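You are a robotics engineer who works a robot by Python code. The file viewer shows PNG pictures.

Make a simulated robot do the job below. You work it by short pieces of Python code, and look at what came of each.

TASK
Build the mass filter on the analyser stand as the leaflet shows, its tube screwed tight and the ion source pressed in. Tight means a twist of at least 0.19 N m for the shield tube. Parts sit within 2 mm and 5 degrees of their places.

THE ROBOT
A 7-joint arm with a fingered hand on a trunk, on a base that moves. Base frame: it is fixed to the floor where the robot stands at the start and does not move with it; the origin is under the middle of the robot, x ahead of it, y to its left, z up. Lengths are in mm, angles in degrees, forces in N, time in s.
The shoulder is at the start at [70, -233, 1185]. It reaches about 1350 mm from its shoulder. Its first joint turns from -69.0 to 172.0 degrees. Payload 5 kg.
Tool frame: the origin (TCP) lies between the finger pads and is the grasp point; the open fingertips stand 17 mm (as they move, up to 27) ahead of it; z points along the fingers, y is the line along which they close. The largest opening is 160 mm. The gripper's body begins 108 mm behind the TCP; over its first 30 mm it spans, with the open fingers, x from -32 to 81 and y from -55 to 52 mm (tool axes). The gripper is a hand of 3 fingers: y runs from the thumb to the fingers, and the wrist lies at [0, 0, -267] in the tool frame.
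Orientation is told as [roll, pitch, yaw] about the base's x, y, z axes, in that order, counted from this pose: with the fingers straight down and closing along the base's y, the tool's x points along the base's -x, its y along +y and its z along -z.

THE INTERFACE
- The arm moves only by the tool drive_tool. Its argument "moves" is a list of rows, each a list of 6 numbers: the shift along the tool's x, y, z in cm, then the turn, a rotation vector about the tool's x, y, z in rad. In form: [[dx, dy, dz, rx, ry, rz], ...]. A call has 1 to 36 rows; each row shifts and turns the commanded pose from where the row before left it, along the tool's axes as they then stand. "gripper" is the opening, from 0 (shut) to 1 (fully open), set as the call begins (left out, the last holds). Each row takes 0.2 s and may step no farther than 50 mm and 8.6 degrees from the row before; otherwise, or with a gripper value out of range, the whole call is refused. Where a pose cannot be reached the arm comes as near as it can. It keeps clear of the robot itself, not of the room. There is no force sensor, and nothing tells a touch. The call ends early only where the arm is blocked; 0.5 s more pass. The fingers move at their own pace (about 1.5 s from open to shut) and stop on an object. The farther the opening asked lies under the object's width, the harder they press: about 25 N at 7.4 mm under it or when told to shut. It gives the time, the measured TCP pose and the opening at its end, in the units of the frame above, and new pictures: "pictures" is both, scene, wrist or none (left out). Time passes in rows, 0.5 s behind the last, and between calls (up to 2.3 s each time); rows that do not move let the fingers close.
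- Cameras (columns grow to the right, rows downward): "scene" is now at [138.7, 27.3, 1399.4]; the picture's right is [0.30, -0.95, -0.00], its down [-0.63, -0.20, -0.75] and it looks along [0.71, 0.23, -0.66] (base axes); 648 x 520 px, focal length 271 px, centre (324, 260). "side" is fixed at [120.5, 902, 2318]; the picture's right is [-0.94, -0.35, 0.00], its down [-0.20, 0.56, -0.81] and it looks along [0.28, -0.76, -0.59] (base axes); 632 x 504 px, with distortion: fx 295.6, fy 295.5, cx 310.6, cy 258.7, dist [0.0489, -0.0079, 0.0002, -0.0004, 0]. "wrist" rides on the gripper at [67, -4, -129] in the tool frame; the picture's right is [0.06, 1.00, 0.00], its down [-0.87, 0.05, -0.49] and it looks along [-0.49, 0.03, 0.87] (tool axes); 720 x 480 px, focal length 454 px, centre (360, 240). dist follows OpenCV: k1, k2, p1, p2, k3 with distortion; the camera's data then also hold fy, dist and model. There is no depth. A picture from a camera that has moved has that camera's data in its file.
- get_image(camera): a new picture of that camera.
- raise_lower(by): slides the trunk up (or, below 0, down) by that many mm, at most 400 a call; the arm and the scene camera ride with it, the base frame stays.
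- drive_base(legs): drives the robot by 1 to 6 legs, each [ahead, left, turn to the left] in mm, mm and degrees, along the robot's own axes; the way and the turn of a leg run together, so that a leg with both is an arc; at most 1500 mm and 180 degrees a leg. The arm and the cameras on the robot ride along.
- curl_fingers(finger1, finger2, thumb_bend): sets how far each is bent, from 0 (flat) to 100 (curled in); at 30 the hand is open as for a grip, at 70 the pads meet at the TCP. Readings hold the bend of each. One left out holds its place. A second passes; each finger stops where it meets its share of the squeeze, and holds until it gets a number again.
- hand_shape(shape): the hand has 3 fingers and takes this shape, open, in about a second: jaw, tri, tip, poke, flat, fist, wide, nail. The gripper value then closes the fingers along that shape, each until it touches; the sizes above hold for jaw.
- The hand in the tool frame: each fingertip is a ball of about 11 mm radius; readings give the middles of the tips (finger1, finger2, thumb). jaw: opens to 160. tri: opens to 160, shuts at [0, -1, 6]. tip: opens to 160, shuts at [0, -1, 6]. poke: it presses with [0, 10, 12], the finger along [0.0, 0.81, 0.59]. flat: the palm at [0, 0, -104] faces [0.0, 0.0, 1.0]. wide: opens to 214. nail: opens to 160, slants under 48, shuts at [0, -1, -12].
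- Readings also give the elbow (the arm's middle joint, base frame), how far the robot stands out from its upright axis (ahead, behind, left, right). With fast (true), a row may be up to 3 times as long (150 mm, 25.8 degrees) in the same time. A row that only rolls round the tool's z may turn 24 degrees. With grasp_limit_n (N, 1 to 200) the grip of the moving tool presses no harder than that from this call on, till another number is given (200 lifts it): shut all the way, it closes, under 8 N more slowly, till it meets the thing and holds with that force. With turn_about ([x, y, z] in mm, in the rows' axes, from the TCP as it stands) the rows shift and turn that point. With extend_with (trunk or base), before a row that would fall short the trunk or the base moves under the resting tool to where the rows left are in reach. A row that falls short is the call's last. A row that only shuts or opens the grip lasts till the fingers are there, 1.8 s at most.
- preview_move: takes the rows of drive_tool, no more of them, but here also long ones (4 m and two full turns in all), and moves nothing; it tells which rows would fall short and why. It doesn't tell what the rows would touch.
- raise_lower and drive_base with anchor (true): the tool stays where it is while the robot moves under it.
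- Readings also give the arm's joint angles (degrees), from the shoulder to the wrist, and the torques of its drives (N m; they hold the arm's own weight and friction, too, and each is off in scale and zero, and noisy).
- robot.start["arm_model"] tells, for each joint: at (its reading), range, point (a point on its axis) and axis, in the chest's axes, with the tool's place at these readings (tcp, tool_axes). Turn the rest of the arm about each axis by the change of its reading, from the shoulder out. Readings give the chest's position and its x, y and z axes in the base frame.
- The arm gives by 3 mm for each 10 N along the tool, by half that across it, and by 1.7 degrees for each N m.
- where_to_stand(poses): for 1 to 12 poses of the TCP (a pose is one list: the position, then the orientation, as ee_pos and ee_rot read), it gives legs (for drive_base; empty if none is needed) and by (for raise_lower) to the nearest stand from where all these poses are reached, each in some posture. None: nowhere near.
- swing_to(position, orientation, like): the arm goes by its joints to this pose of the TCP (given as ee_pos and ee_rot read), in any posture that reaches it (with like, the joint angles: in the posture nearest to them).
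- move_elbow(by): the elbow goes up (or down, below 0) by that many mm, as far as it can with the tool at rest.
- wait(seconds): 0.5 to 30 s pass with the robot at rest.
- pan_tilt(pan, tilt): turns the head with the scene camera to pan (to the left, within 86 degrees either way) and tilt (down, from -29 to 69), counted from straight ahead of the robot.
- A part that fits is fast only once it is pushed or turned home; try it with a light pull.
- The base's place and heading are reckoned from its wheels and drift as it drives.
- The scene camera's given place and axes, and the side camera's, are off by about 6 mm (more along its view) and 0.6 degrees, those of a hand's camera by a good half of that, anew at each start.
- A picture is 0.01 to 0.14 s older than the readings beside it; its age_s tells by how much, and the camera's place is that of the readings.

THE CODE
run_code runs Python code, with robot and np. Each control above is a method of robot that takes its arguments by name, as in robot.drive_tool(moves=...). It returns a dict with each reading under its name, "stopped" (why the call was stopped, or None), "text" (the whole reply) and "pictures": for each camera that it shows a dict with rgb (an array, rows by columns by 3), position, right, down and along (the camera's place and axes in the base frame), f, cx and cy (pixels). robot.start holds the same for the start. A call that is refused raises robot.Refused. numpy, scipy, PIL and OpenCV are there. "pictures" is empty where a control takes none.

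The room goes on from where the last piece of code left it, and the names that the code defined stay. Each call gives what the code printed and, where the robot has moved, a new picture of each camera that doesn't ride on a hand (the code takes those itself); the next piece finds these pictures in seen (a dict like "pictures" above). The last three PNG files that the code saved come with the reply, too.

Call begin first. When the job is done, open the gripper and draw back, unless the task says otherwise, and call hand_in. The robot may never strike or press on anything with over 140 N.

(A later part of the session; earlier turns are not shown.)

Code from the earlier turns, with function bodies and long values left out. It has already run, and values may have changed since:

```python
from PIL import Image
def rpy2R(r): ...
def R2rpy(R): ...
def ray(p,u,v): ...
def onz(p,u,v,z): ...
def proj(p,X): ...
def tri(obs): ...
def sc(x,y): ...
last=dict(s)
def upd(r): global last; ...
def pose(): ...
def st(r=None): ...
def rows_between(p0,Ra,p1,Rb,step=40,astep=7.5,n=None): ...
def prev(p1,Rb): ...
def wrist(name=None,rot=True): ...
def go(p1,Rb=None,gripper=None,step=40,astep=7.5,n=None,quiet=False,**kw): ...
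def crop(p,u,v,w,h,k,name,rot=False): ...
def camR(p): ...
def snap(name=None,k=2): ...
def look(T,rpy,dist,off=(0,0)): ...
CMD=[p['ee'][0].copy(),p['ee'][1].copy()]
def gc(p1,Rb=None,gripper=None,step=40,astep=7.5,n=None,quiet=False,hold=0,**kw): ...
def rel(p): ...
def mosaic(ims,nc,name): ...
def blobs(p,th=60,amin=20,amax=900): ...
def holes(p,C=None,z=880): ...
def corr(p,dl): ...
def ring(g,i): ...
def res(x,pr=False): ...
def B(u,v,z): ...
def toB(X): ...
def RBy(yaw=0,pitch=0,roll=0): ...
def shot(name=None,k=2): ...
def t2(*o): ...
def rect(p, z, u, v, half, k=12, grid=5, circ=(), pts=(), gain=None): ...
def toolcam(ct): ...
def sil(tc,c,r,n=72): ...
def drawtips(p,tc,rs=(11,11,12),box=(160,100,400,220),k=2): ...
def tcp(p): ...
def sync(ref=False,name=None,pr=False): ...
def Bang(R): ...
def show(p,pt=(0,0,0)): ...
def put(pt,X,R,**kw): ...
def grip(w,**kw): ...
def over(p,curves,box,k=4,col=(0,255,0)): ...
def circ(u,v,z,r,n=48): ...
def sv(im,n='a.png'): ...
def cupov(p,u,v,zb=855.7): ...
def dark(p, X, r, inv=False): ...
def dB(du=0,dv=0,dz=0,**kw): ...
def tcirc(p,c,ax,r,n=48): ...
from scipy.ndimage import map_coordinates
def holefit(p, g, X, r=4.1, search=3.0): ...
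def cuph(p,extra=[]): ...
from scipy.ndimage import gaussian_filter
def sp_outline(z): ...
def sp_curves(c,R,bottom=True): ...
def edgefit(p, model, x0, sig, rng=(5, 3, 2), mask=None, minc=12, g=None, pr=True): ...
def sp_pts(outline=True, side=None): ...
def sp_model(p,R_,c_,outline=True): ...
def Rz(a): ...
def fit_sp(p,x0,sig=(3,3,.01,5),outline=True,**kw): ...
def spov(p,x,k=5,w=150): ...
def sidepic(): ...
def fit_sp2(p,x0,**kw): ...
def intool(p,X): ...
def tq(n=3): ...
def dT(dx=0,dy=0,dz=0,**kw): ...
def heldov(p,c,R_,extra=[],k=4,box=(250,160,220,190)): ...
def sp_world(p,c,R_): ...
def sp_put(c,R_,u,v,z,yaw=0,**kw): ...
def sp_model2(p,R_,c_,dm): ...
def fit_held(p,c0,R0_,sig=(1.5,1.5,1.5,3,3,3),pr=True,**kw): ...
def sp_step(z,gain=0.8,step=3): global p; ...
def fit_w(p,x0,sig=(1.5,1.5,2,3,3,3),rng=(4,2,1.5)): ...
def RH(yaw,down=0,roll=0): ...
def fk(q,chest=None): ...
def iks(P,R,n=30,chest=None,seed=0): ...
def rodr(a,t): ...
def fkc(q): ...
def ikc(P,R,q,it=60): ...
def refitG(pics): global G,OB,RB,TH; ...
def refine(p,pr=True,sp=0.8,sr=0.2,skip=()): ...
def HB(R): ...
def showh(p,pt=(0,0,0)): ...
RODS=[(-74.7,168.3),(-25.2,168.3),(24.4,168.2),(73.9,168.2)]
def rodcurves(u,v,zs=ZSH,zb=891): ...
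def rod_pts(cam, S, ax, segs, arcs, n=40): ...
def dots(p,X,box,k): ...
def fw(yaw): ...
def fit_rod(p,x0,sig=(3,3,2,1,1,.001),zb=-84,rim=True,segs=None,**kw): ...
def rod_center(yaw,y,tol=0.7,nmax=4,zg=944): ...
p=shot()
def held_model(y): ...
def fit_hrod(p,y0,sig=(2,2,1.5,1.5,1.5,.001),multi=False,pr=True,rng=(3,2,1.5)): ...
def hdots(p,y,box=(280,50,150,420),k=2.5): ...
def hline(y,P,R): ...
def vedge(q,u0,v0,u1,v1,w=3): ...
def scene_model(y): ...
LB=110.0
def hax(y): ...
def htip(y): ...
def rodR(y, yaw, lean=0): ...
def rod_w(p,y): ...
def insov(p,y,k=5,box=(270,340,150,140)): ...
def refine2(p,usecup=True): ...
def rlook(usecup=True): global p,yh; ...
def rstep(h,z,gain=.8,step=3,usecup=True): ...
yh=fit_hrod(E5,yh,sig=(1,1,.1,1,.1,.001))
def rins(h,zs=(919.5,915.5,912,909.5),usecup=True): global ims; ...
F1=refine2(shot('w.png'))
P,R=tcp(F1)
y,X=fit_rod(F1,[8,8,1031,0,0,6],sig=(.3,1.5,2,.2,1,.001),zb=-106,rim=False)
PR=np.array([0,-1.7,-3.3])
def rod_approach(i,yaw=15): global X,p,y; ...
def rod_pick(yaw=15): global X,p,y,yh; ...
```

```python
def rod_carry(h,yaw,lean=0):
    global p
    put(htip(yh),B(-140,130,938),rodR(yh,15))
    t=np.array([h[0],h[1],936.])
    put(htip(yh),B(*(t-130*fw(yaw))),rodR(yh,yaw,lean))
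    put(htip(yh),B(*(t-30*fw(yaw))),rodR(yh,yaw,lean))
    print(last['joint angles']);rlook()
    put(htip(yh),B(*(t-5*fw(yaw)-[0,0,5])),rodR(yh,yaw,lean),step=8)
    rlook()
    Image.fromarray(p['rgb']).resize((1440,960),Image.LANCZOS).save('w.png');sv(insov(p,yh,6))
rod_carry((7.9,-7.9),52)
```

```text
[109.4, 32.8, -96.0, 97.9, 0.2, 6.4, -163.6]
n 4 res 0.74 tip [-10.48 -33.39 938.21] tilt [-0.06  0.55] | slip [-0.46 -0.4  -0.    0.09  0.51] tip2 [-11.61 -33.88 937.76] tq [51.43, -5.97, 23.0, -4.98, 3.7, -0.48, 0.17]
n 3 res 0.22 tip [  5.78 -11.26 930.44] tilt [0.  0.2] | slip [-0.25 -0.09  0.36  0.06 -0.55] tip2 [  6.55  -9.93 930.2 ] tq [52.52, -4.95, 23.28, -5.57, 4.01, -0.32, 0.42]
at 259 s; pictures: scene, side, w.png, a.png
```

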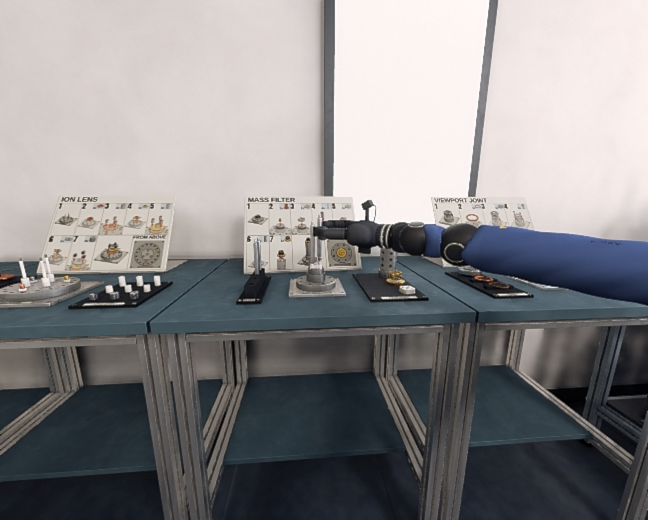

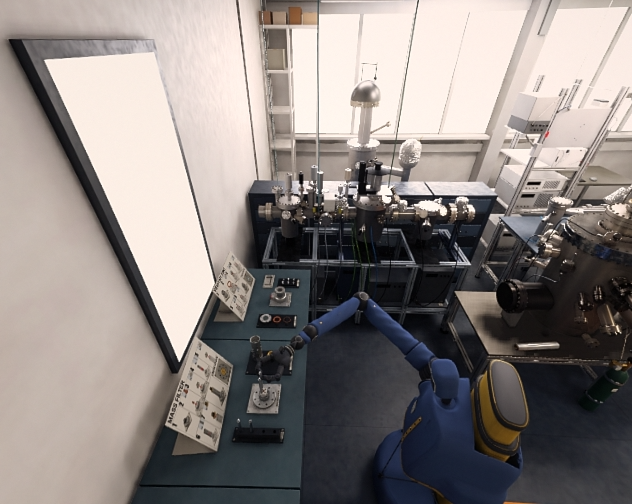

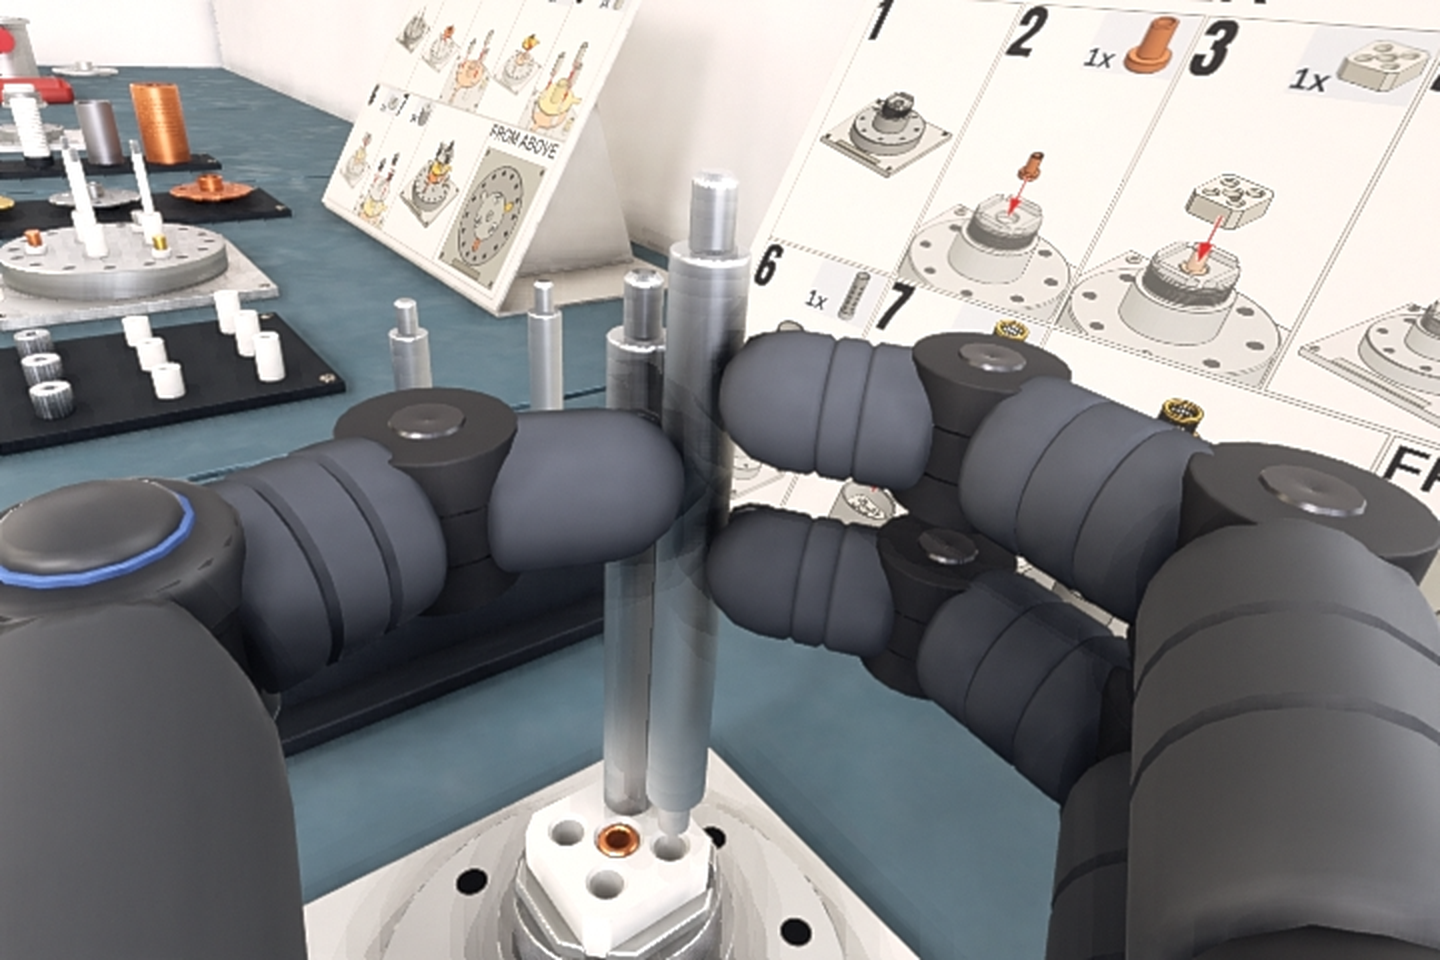

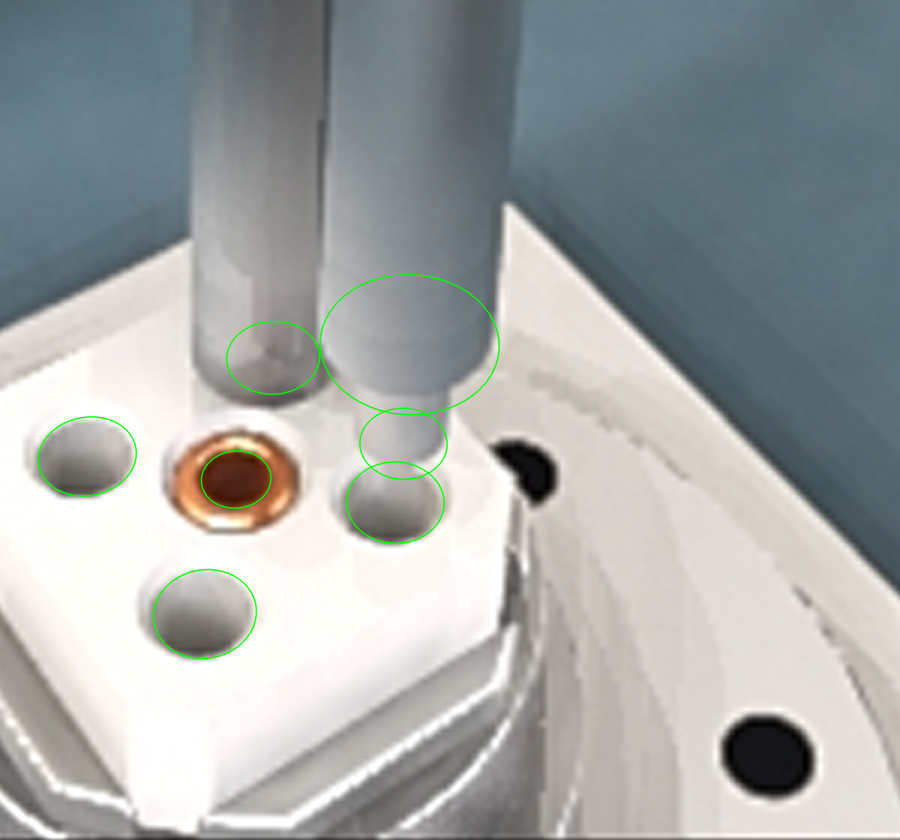

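```python
yh=fit_hrod(p,yh+[0,0,0,0,-.6,0],sig=(1,1,.15,1,.6,.001));print(rod_w(p,yh))
i0=insov(p,yh,5,(290,340,110,130))
h=(7.9,-7.9)
rstep(h,926.5,.9);t,y2=rstep(h,923.5)
mosaic([i0,insov(p,yh,5,(290,340,110,130)),over(p,[],(290,340,110,130),5)],3,'a.png')
```

```text
fit [ 32.97  -1.8   -0.98  -0.14   0.24 110.  ] n 130 / 141 mad 0.31
(array([  6.55,  -9.92, 930.27]), array([-0.37, -0.36]))
n 3 res 0.23 tip [  7.25  -7.81 926.48] tilt [-0.35 -0.32] | slip [-0.03 -0.02  0.06 -0.01  0.03] tip2 [  7.25  -7.82 926.45] tq [52.91, -3.49, 23.56, -4.86, 4.03, -0.53, 0.26]
n 3 res 0.24 tip [  7.59  -6.99 923.14] tilt [-0.31 -0.44] | slip [-0.06  0.04  0.1   0.03  0.13] tip2 [  7.47  -7.11 923.07] tq [53.16, -3.28, 24.07, -5.06, 3.71, -0.47, 0.34]
at 261 s; pictures: scene, side, a.png
```

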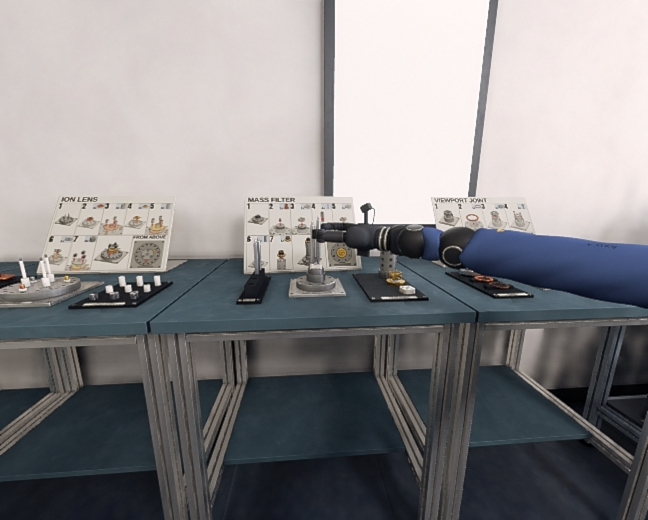

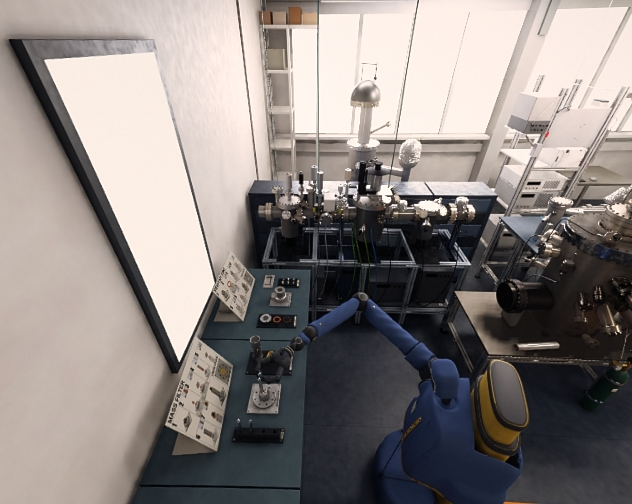

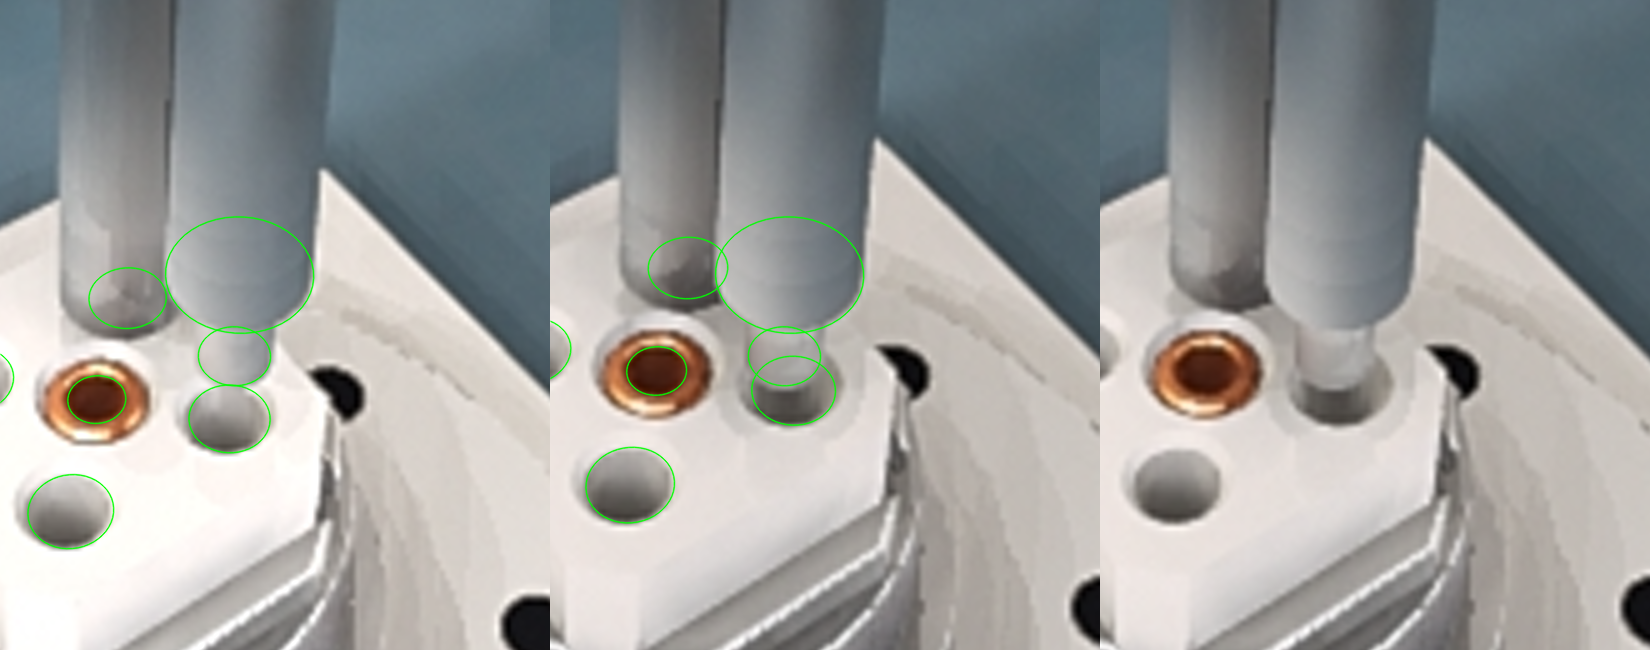

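```python
rins(h)
```

```text
n 3 res 0.24 tip [  7.71  -7.92 919.46] tilt [-0.27 -0.49] | slip [-0.08  0.07  0.12  0.06  0.22] tip2 [  7.46  -8.15 919.38] tq [53.47, -3.76, 23.99, -5.1, 3.88, -0.63, 0.21]
n 3 res 0.18 tip [  7.67  -7.9  915.93] tilt [-0.3  -0.43] | slip [-0.26  0.12  0.37  0.15 -0.13] tip2 [  7.91  -7.27 915.69] tq [53.66, -4.13, 23.97, -5.39, 3.74, -0.31, 0.2]
n 3 res 0.19 tip [  7.94  -8.42 912.29] tilt [-0.33 -0.51] | slip [-0.3   0.21  0.38  0.27 -0.07] tip2 [  7.99  -7.78 912.  ] tq [52.18, -4.56, 23.56, -4.38, 3.79, -0.52, 0.2]
n 3 res 0.16 tip [  7.39  -8.04 910.8 ] tilt [-0.45 -0.59] | slip [-0.27  0.15  0.47  0.13 -0.11] tip2 [  7.73  -7.43 910.54] tq [49.77, -4.34, 21.39, -3.27, 2.82, -0.08, 0.34]
at 264 s; pictures: scene, side, a.png
```

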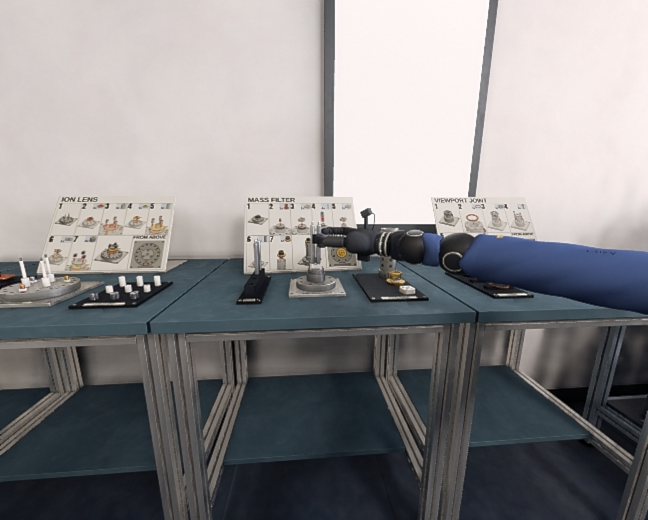

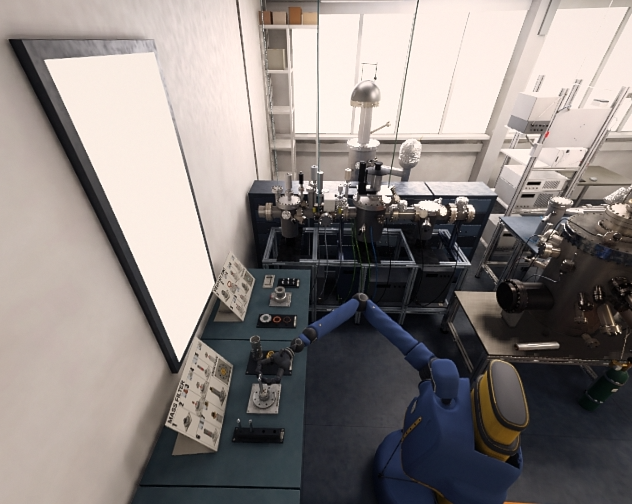

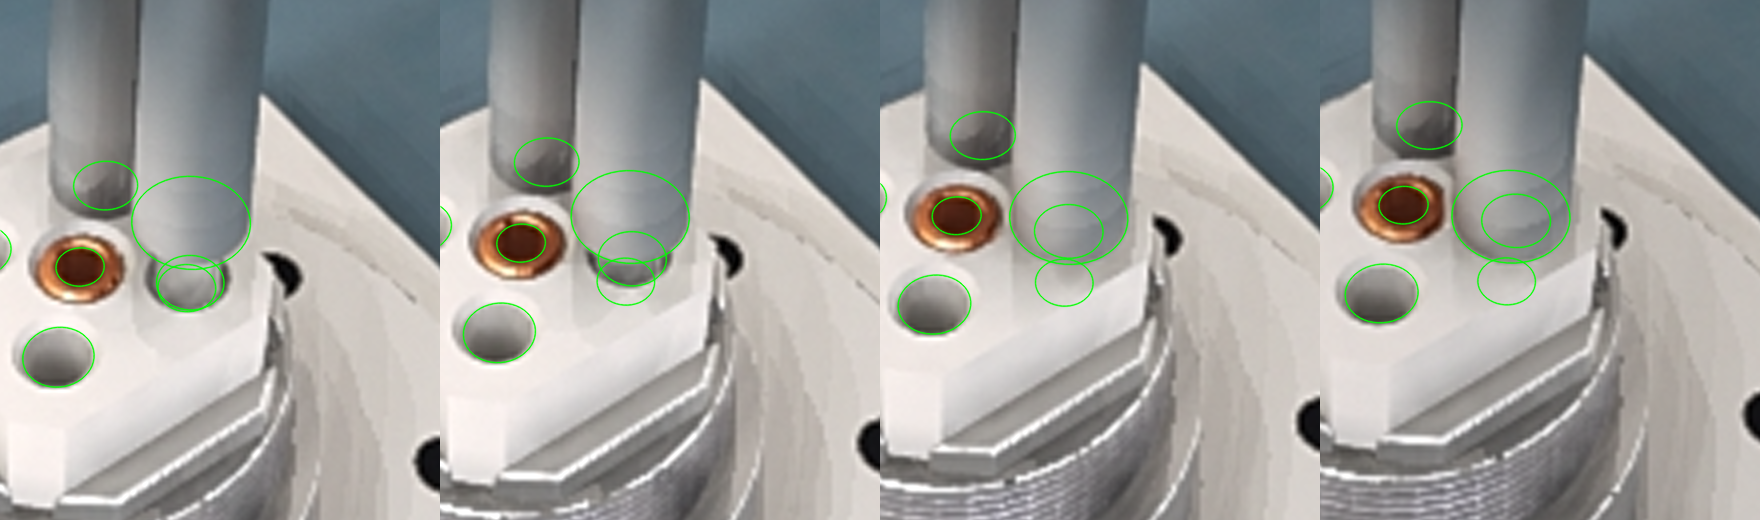

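```python
def rod_release(hs):
    dB(0,0,.7)
    grip(28)
    dT(0,0,-45,step=12)
    F=refine2(shot('w.png'));P,R=tcp(F);CMD[0]=P;CMD[1]=R
    L=[]
    for h in hs: L+=[circ(h[0],h[1],1031,6),circ(h[0],h[1],1041,3),circ(h[0],h[1],921,6)]
    sv(over(F,L,(270,40,180,340),3),'b.png');return F
F2=rod_release([(8,8),(8,-8)])
dT(0,0,-70)
gc(B(-150,40,1000),RH(20),quiet=True)
rod_approach(2)
sv(dots(p,X,(240,10,240,420),2))
```

```text
grip 25.2 [68.0, 68.0, 53.0] [[15.6, 24.2, -10.9], [-15.4, 23.7, -10.9], [0.0, -26.1, -13.1]] None
[ 26.02 170.01 977.18   0.04   0.21   6.  ] [-0.21  0.79 28.23]
at 274 s; pictures: scene, side, w.png, b.png, a.png
```

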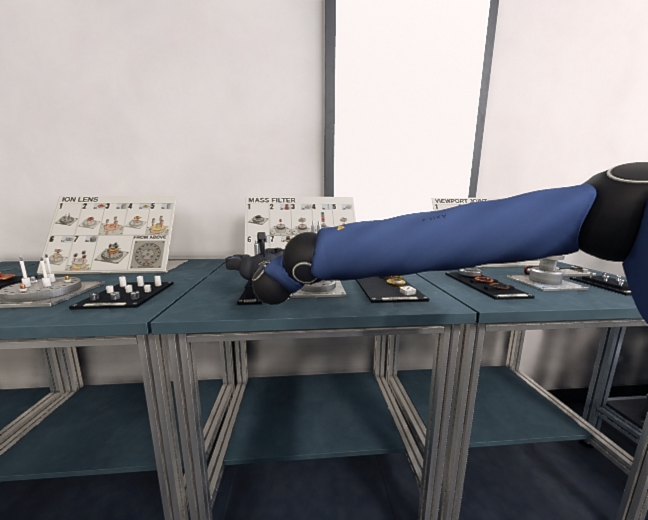

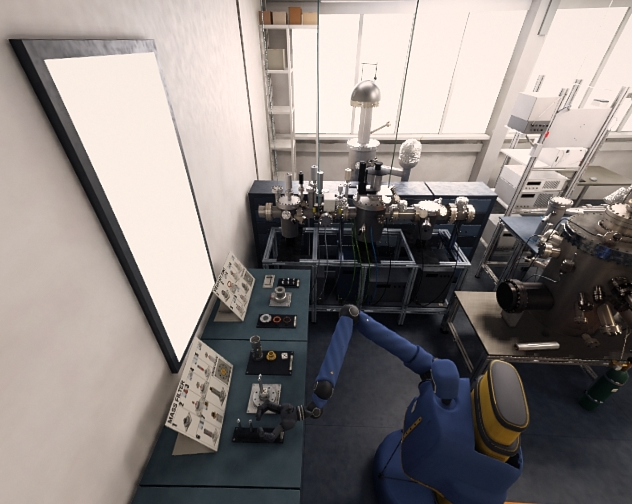

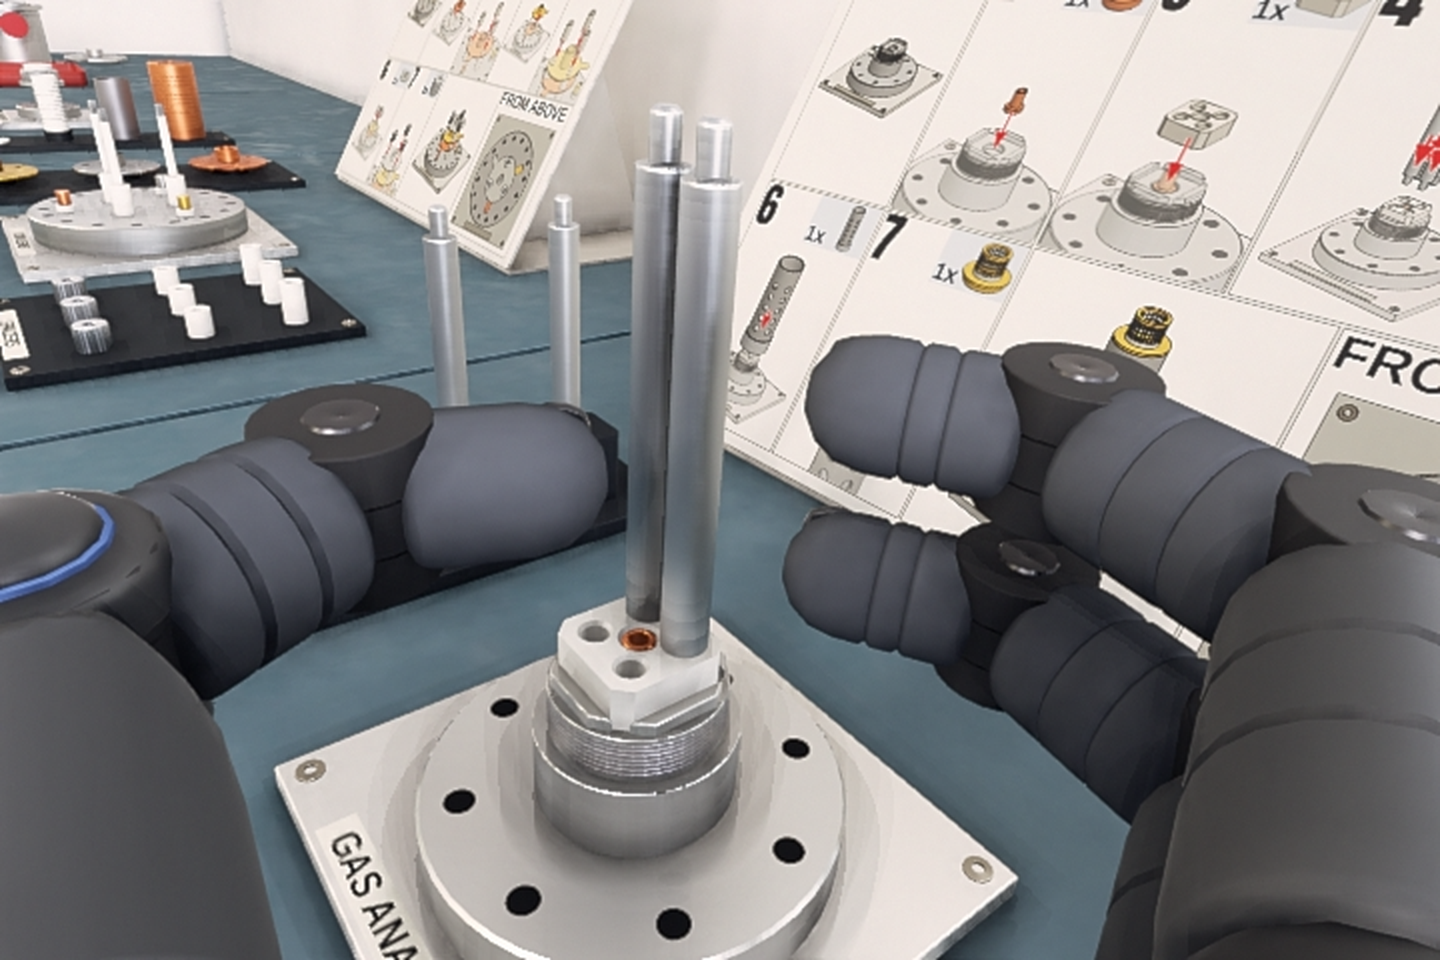

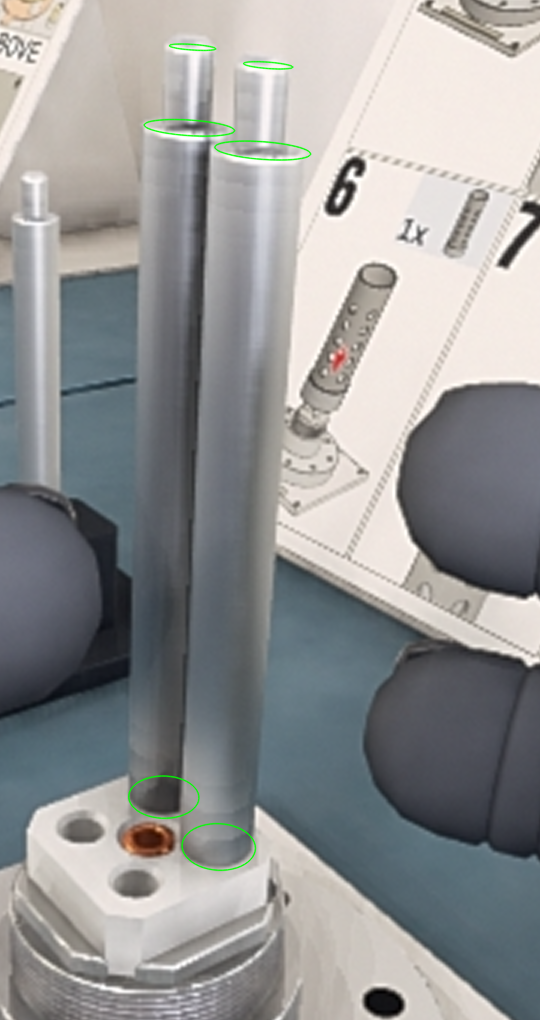

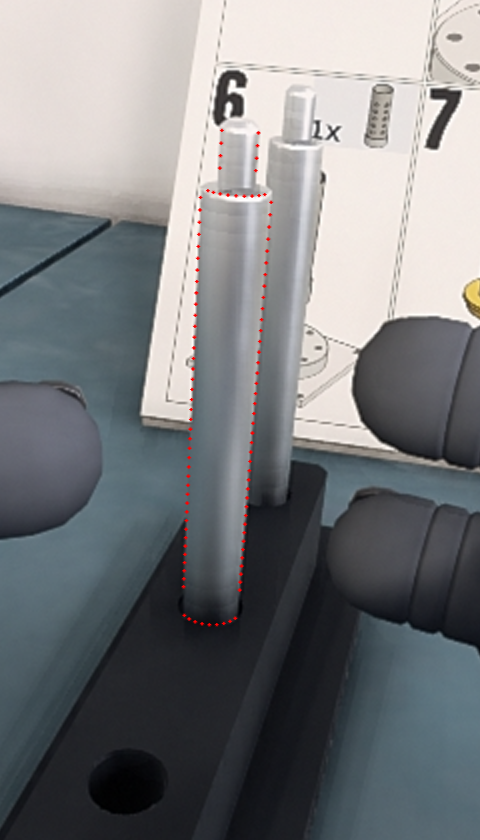

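```python
print(last['elbow'],last['joint angles'])
rod_pick()
```

```text
[313.0, -251.9, 1086.5] [117.2, 5.9, -101.0, 104.1, -26.7, -56.1, -133.2]
[ 26.18 170.06 977.14   0.08   0.22   6.  ] err [-1.21  0.79 28.4 ] ang [ 0.16 -0.12 14.89]
[ 25.29 171.03 977.72  -0.03   0.11   6.  ] err [ 0.13 -0.01 -0.35] ang [ 0.2  -0.09 14.86]
  grip 15.6 [72.0, 72.0, 57.0] [[14.2, 16.9, -11.3], [-14.1, 17.7, -11.4], [0.4, -20.2, -13.0]] None
  grip 4.1 [74.0, 74.0, 60.0] [[15.5, 12.6, -12.1], [-15.2, 12.1, -11.9], [0.4, -14.9, -12.6]] None
3.3 [[15.5, 12.6, -12.1], [-15.5, 12.5, -10.9], [0.4, -14.9, -12.6]] pre [34.85 -1.83 -3.6 ]
  fit [ 33.93  -1.66  -0.69  -0.02   1.07 110.  ] n 125 / 141 mad 0.32
at 280 s; pictures: scene, side, a.png
```

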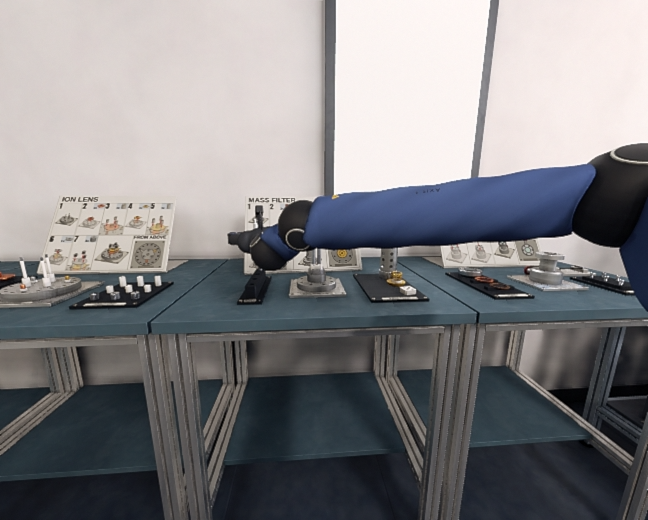

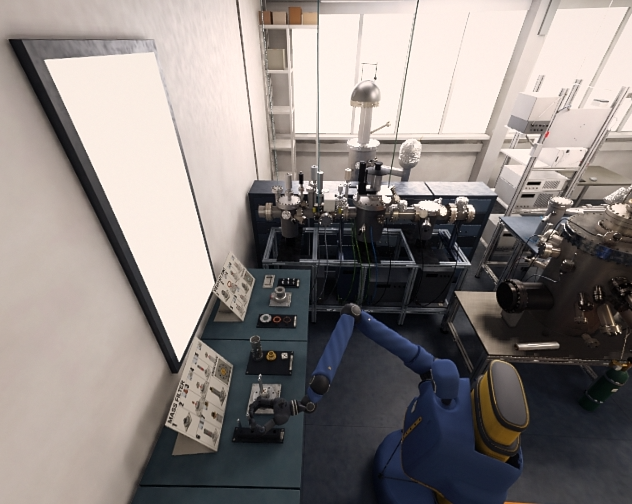

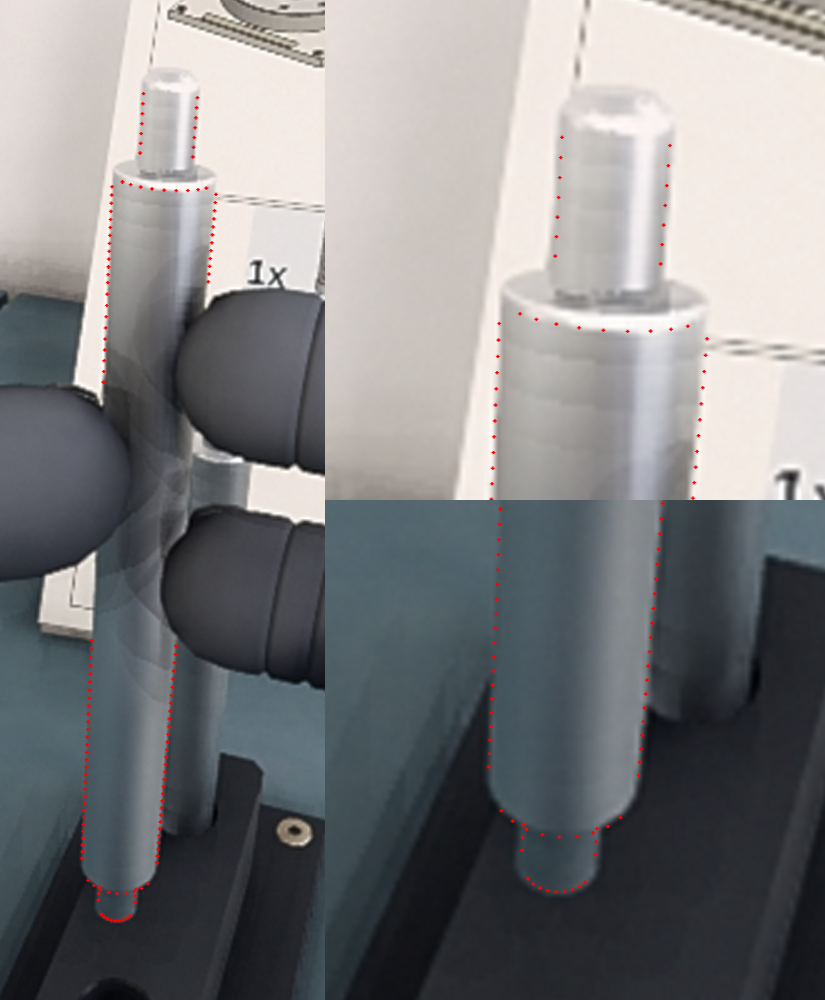

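```python
yh=fit_hrod(p,[34.7,-1.66,-.9,0,.55,LB],sig=(.03,1,.15,1,.6,.001),rng=(1.5,1.2))
h=(-8.05,8.1)
put(htip(yh),B(-60,160,925),rodR(yh,15))
rod_carry(h,5)
```

```text
fit [ 34.71  -1.65  -0.34  -0.01   1.4  110.  ] n 107 / 141 mad 0.20
[119.4, 18.0, -93.4, 111.7, -46.8, -57.9, -123.3]
n 3 res 0.05 tip [-36.98   2.38 936.6 ] tilt [-0.05  0.22] | slip [-0.17 -0.38 -0.01 -0.1   0.19] tip2 [-37.41   2.51 936.43] tq [45.72, -1.0, 20.29, -8.82, 1.47, -1.46, 0.4]
n 3 res 0.16 tip [-13.46  10.75 931.42] tilt [ 0.21 -0.23] | slip [-0.11  0.    0.04  0.01  0.3 ] tip2 [-14.04  10.72 931.31] tq [48.98, 1.19, 21.57, -8.03, 1.98, -1.55, 0.09]
at 286 s; pictures: scene, side, w.png, a.png
```

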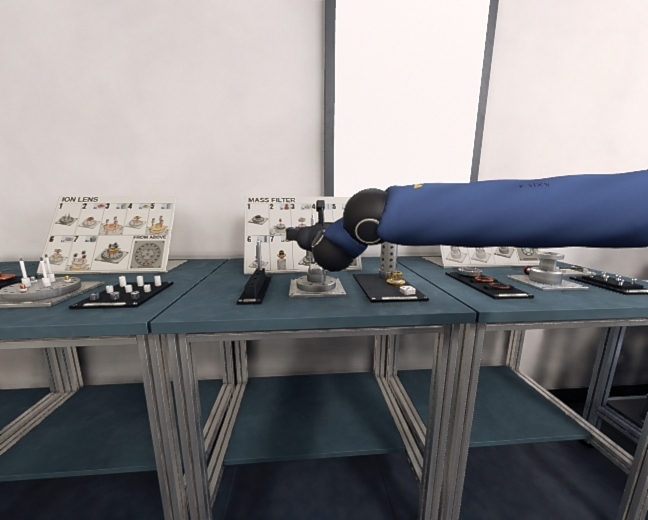

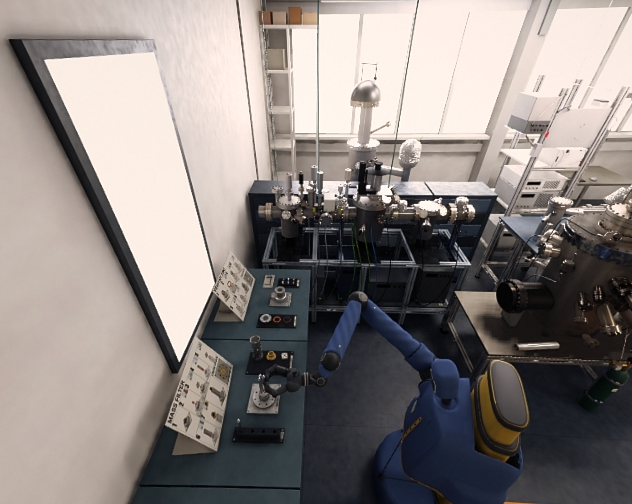

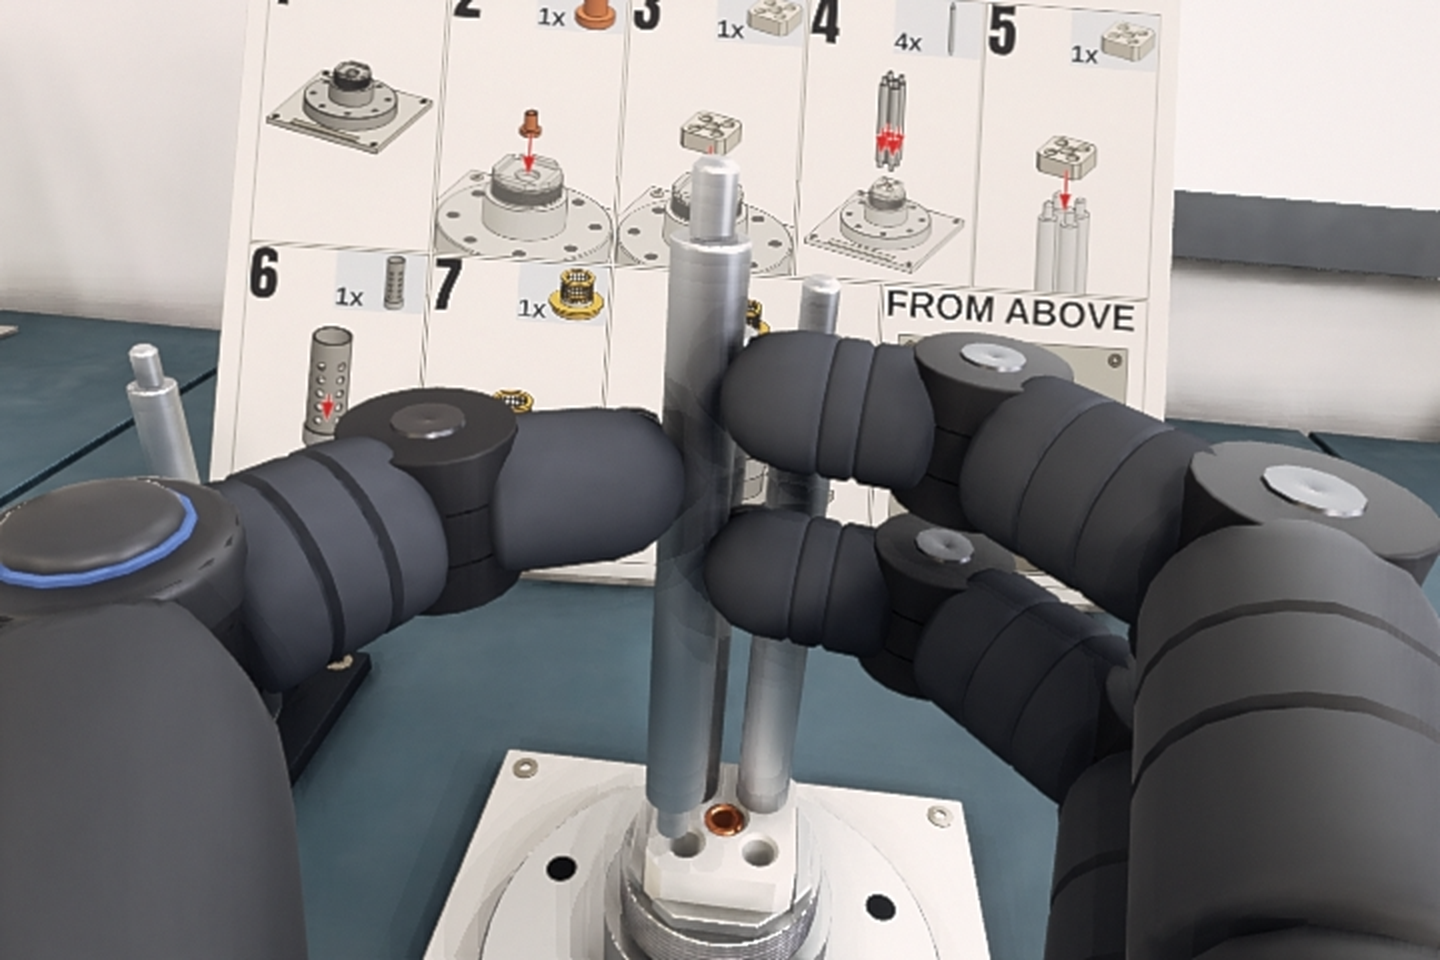

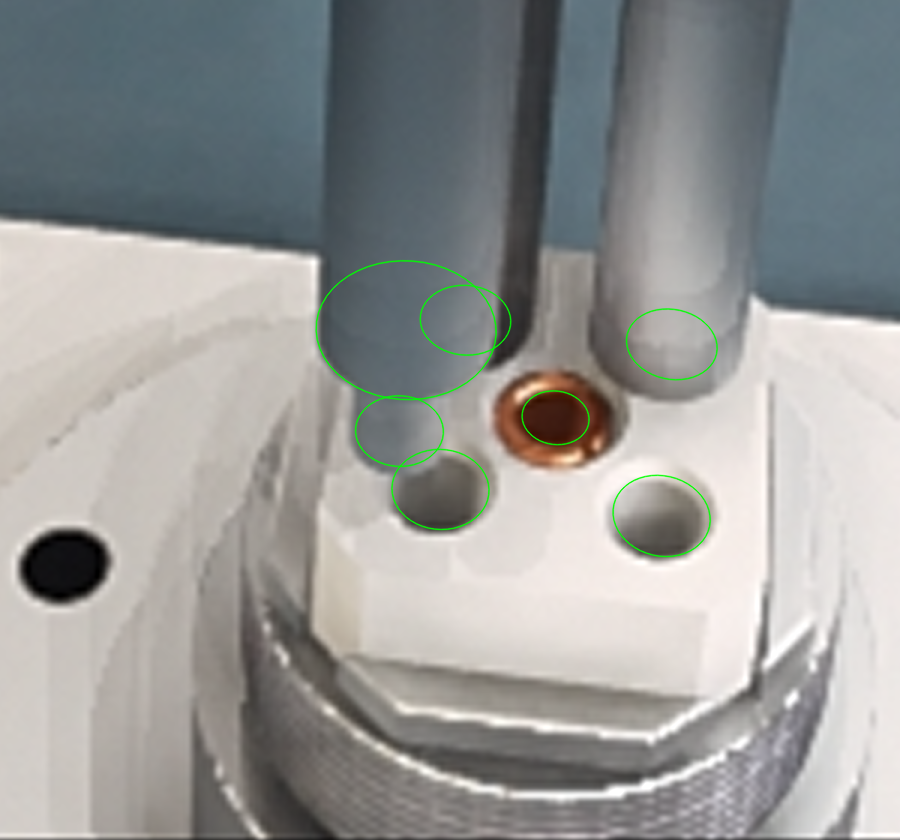

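```python
yh=fit_hrod(p,yh,sig=(.2,1,.1,1,.6,.001),rng=(2,1.5));print(rod_w(p,yh))
rstep(h,926.5,.8);t,y2=rstep(h,923.5,.7)
mosaic([insov(p,yh,5,(290,340,110,130)),over(p,[],(290,340,110,130),5)],2,'a.png')
```

```text
fit [ 34.6   -1.65  -0.31  -0.     1.72 110.  ] n 125 / 141 mad 0.19
(array([-14.08,  10.72, 931.32]), array([ 0.52, -0.21]))
n 3 res 0.23 tip [ -9.95   8.33 926.56] tilt [ 0.35 -0.26] | slip [-0.01  0.01  0.03 -0.05  0.03] tip2 [ -9.97   8.23 926.55] tq [48.64, 0.73, 21.19, -6.77, 1.96, -1.49, 0.19]
n 3 res 0.07 tip [ -8.72   7.8  923.76] tilt [ 0.28 -0.47] | slip [-0.01  0.03  0.07  0.03  0.  ] tip2 [ -8.66   7.84 923.75] tq [47.37, 0.37, 20.76, -8.21, 2.15, -1.57, 0.32]
at 288 s; pictures: scene, side, a.png
```

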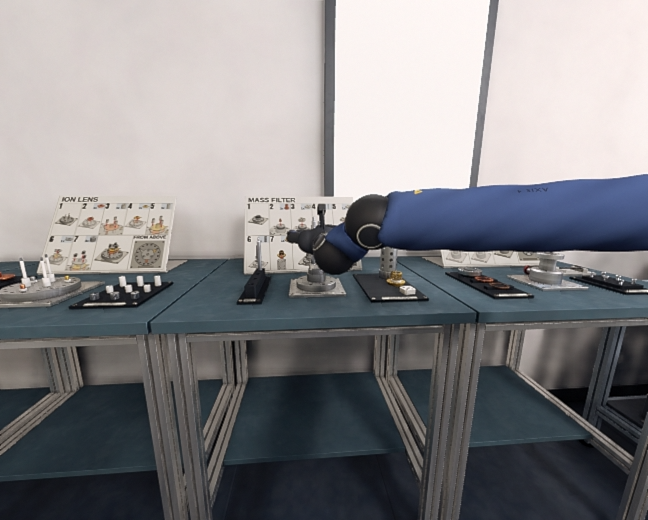

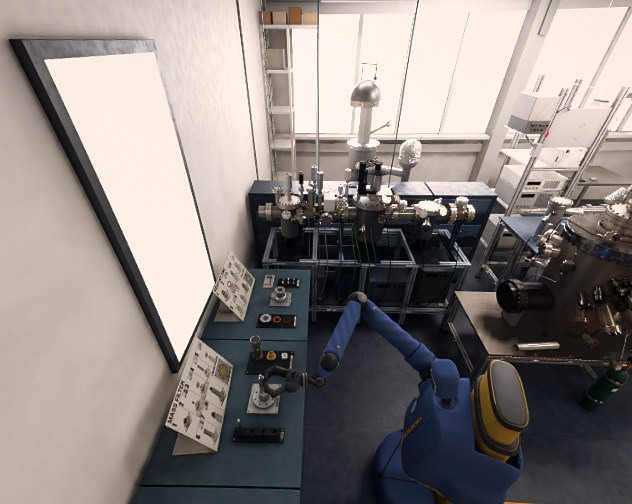

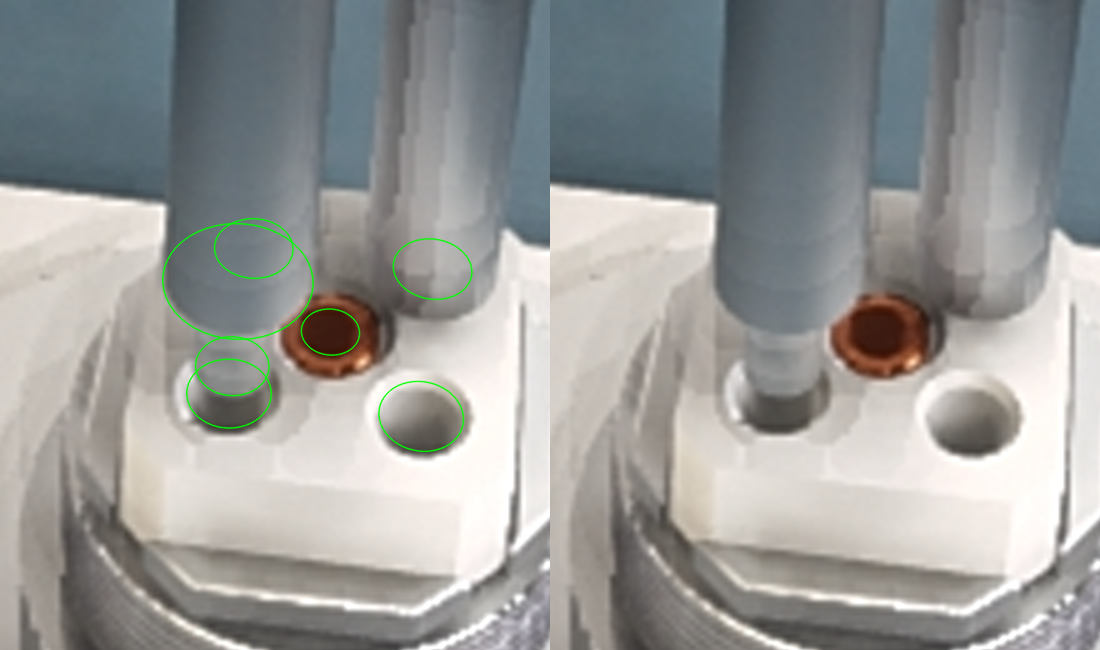

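```python
rins(h)
```

```text
n 3 res 0.03 tip [ -7.65   8.66 919.63] tilt [ 0.4  -0.37] | slip [-0.02  0.   -0.06 -0.12  0.71] tip2 [ -9.17   8.26 919.63] tq [47.89, -0.2, 20.73, -8.09, 1.91, -1.34, 0.29]
n 3 res 0.05 tip [ -8.28   8.67 915.54] tilt [ 0.28 -0.35] | slip [-0.04 -0.   -0.06 -0.14  0.8 ] tip2 [-10.     8.21 915.52] tq [48.15, 0.31, 21.3, -8.35, 1.93, -1.48, 0.38]
n 3 res 0.63 tip [ -8.7    8.81 912.16] tilt [0.09 0.15] | slip [-0.05  0.16  0.15 -0.11 -0.07] tip2 [ -8.37   8.45 912.11] tq [48.51, 0.75, 20.87, -7.94, 1.99, -1.5, 0.19]
n 3 res 0.34 tip [ -8.12   8.5  910.22] tilt [ 0.28 -0.02] | slip [ 0.08  0.35  0.09  0.21 -0.15] tip2 [ -7.72   8.62 910.3 ] tq [45.0, -0.08, 18.24, -7.84, 1.36, -0.94, 0.12]
at 291 s; pictures: scene, side, a.png
```

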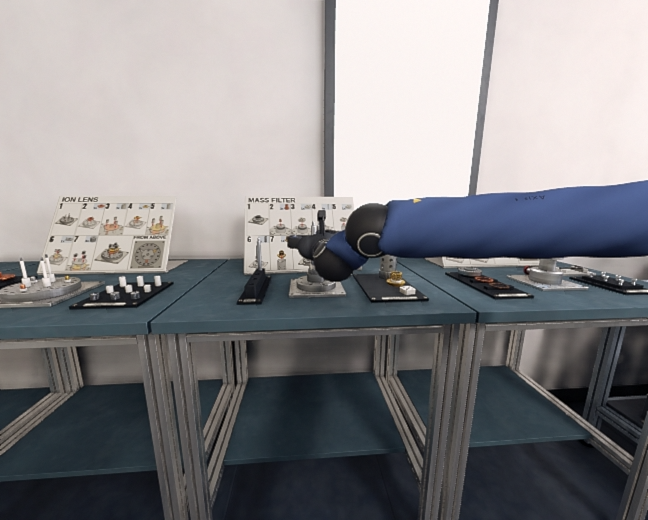

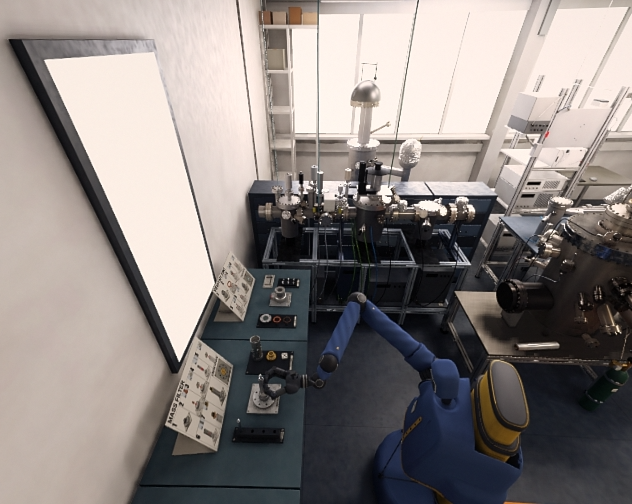

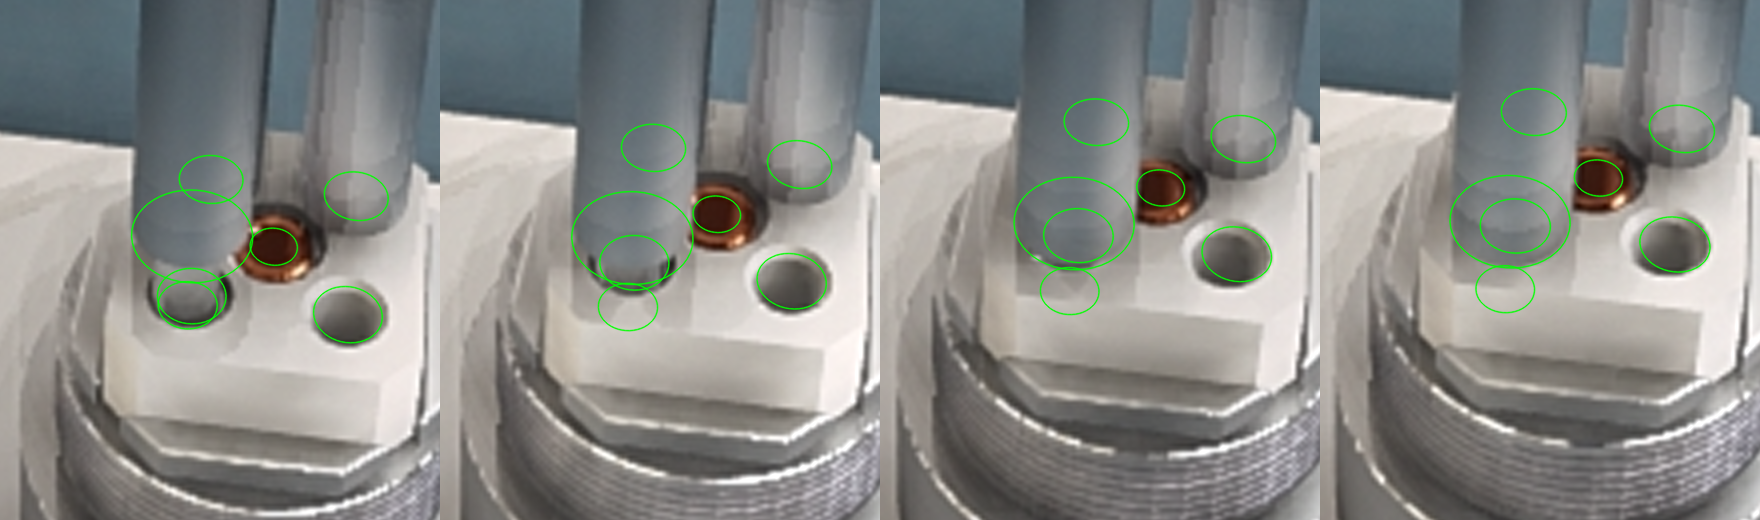

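```python
F3=rod_release([(8,8),(8,-8),(-8,8)])
dT(0,0,-60)
gc(B(-120,130,990),RH(12),quiet=True)
rod_approach(3,10)
sv(dots(p,X,(240,10,240,420),2))
```

```text
grip 25.6 [68.0, 68.0, 53.0] [[15.3, 25.3, -11.0], [-15.3, 25.3, -11.0], [-0.7, -26.2, -13.0]] None
[ 77.88 170.4  976.74   0.01   0.35   6.  ] [ 2.74  0.17 31.67]
at 299 s; pictures: scene, side, w.png, b.png, a.png
```

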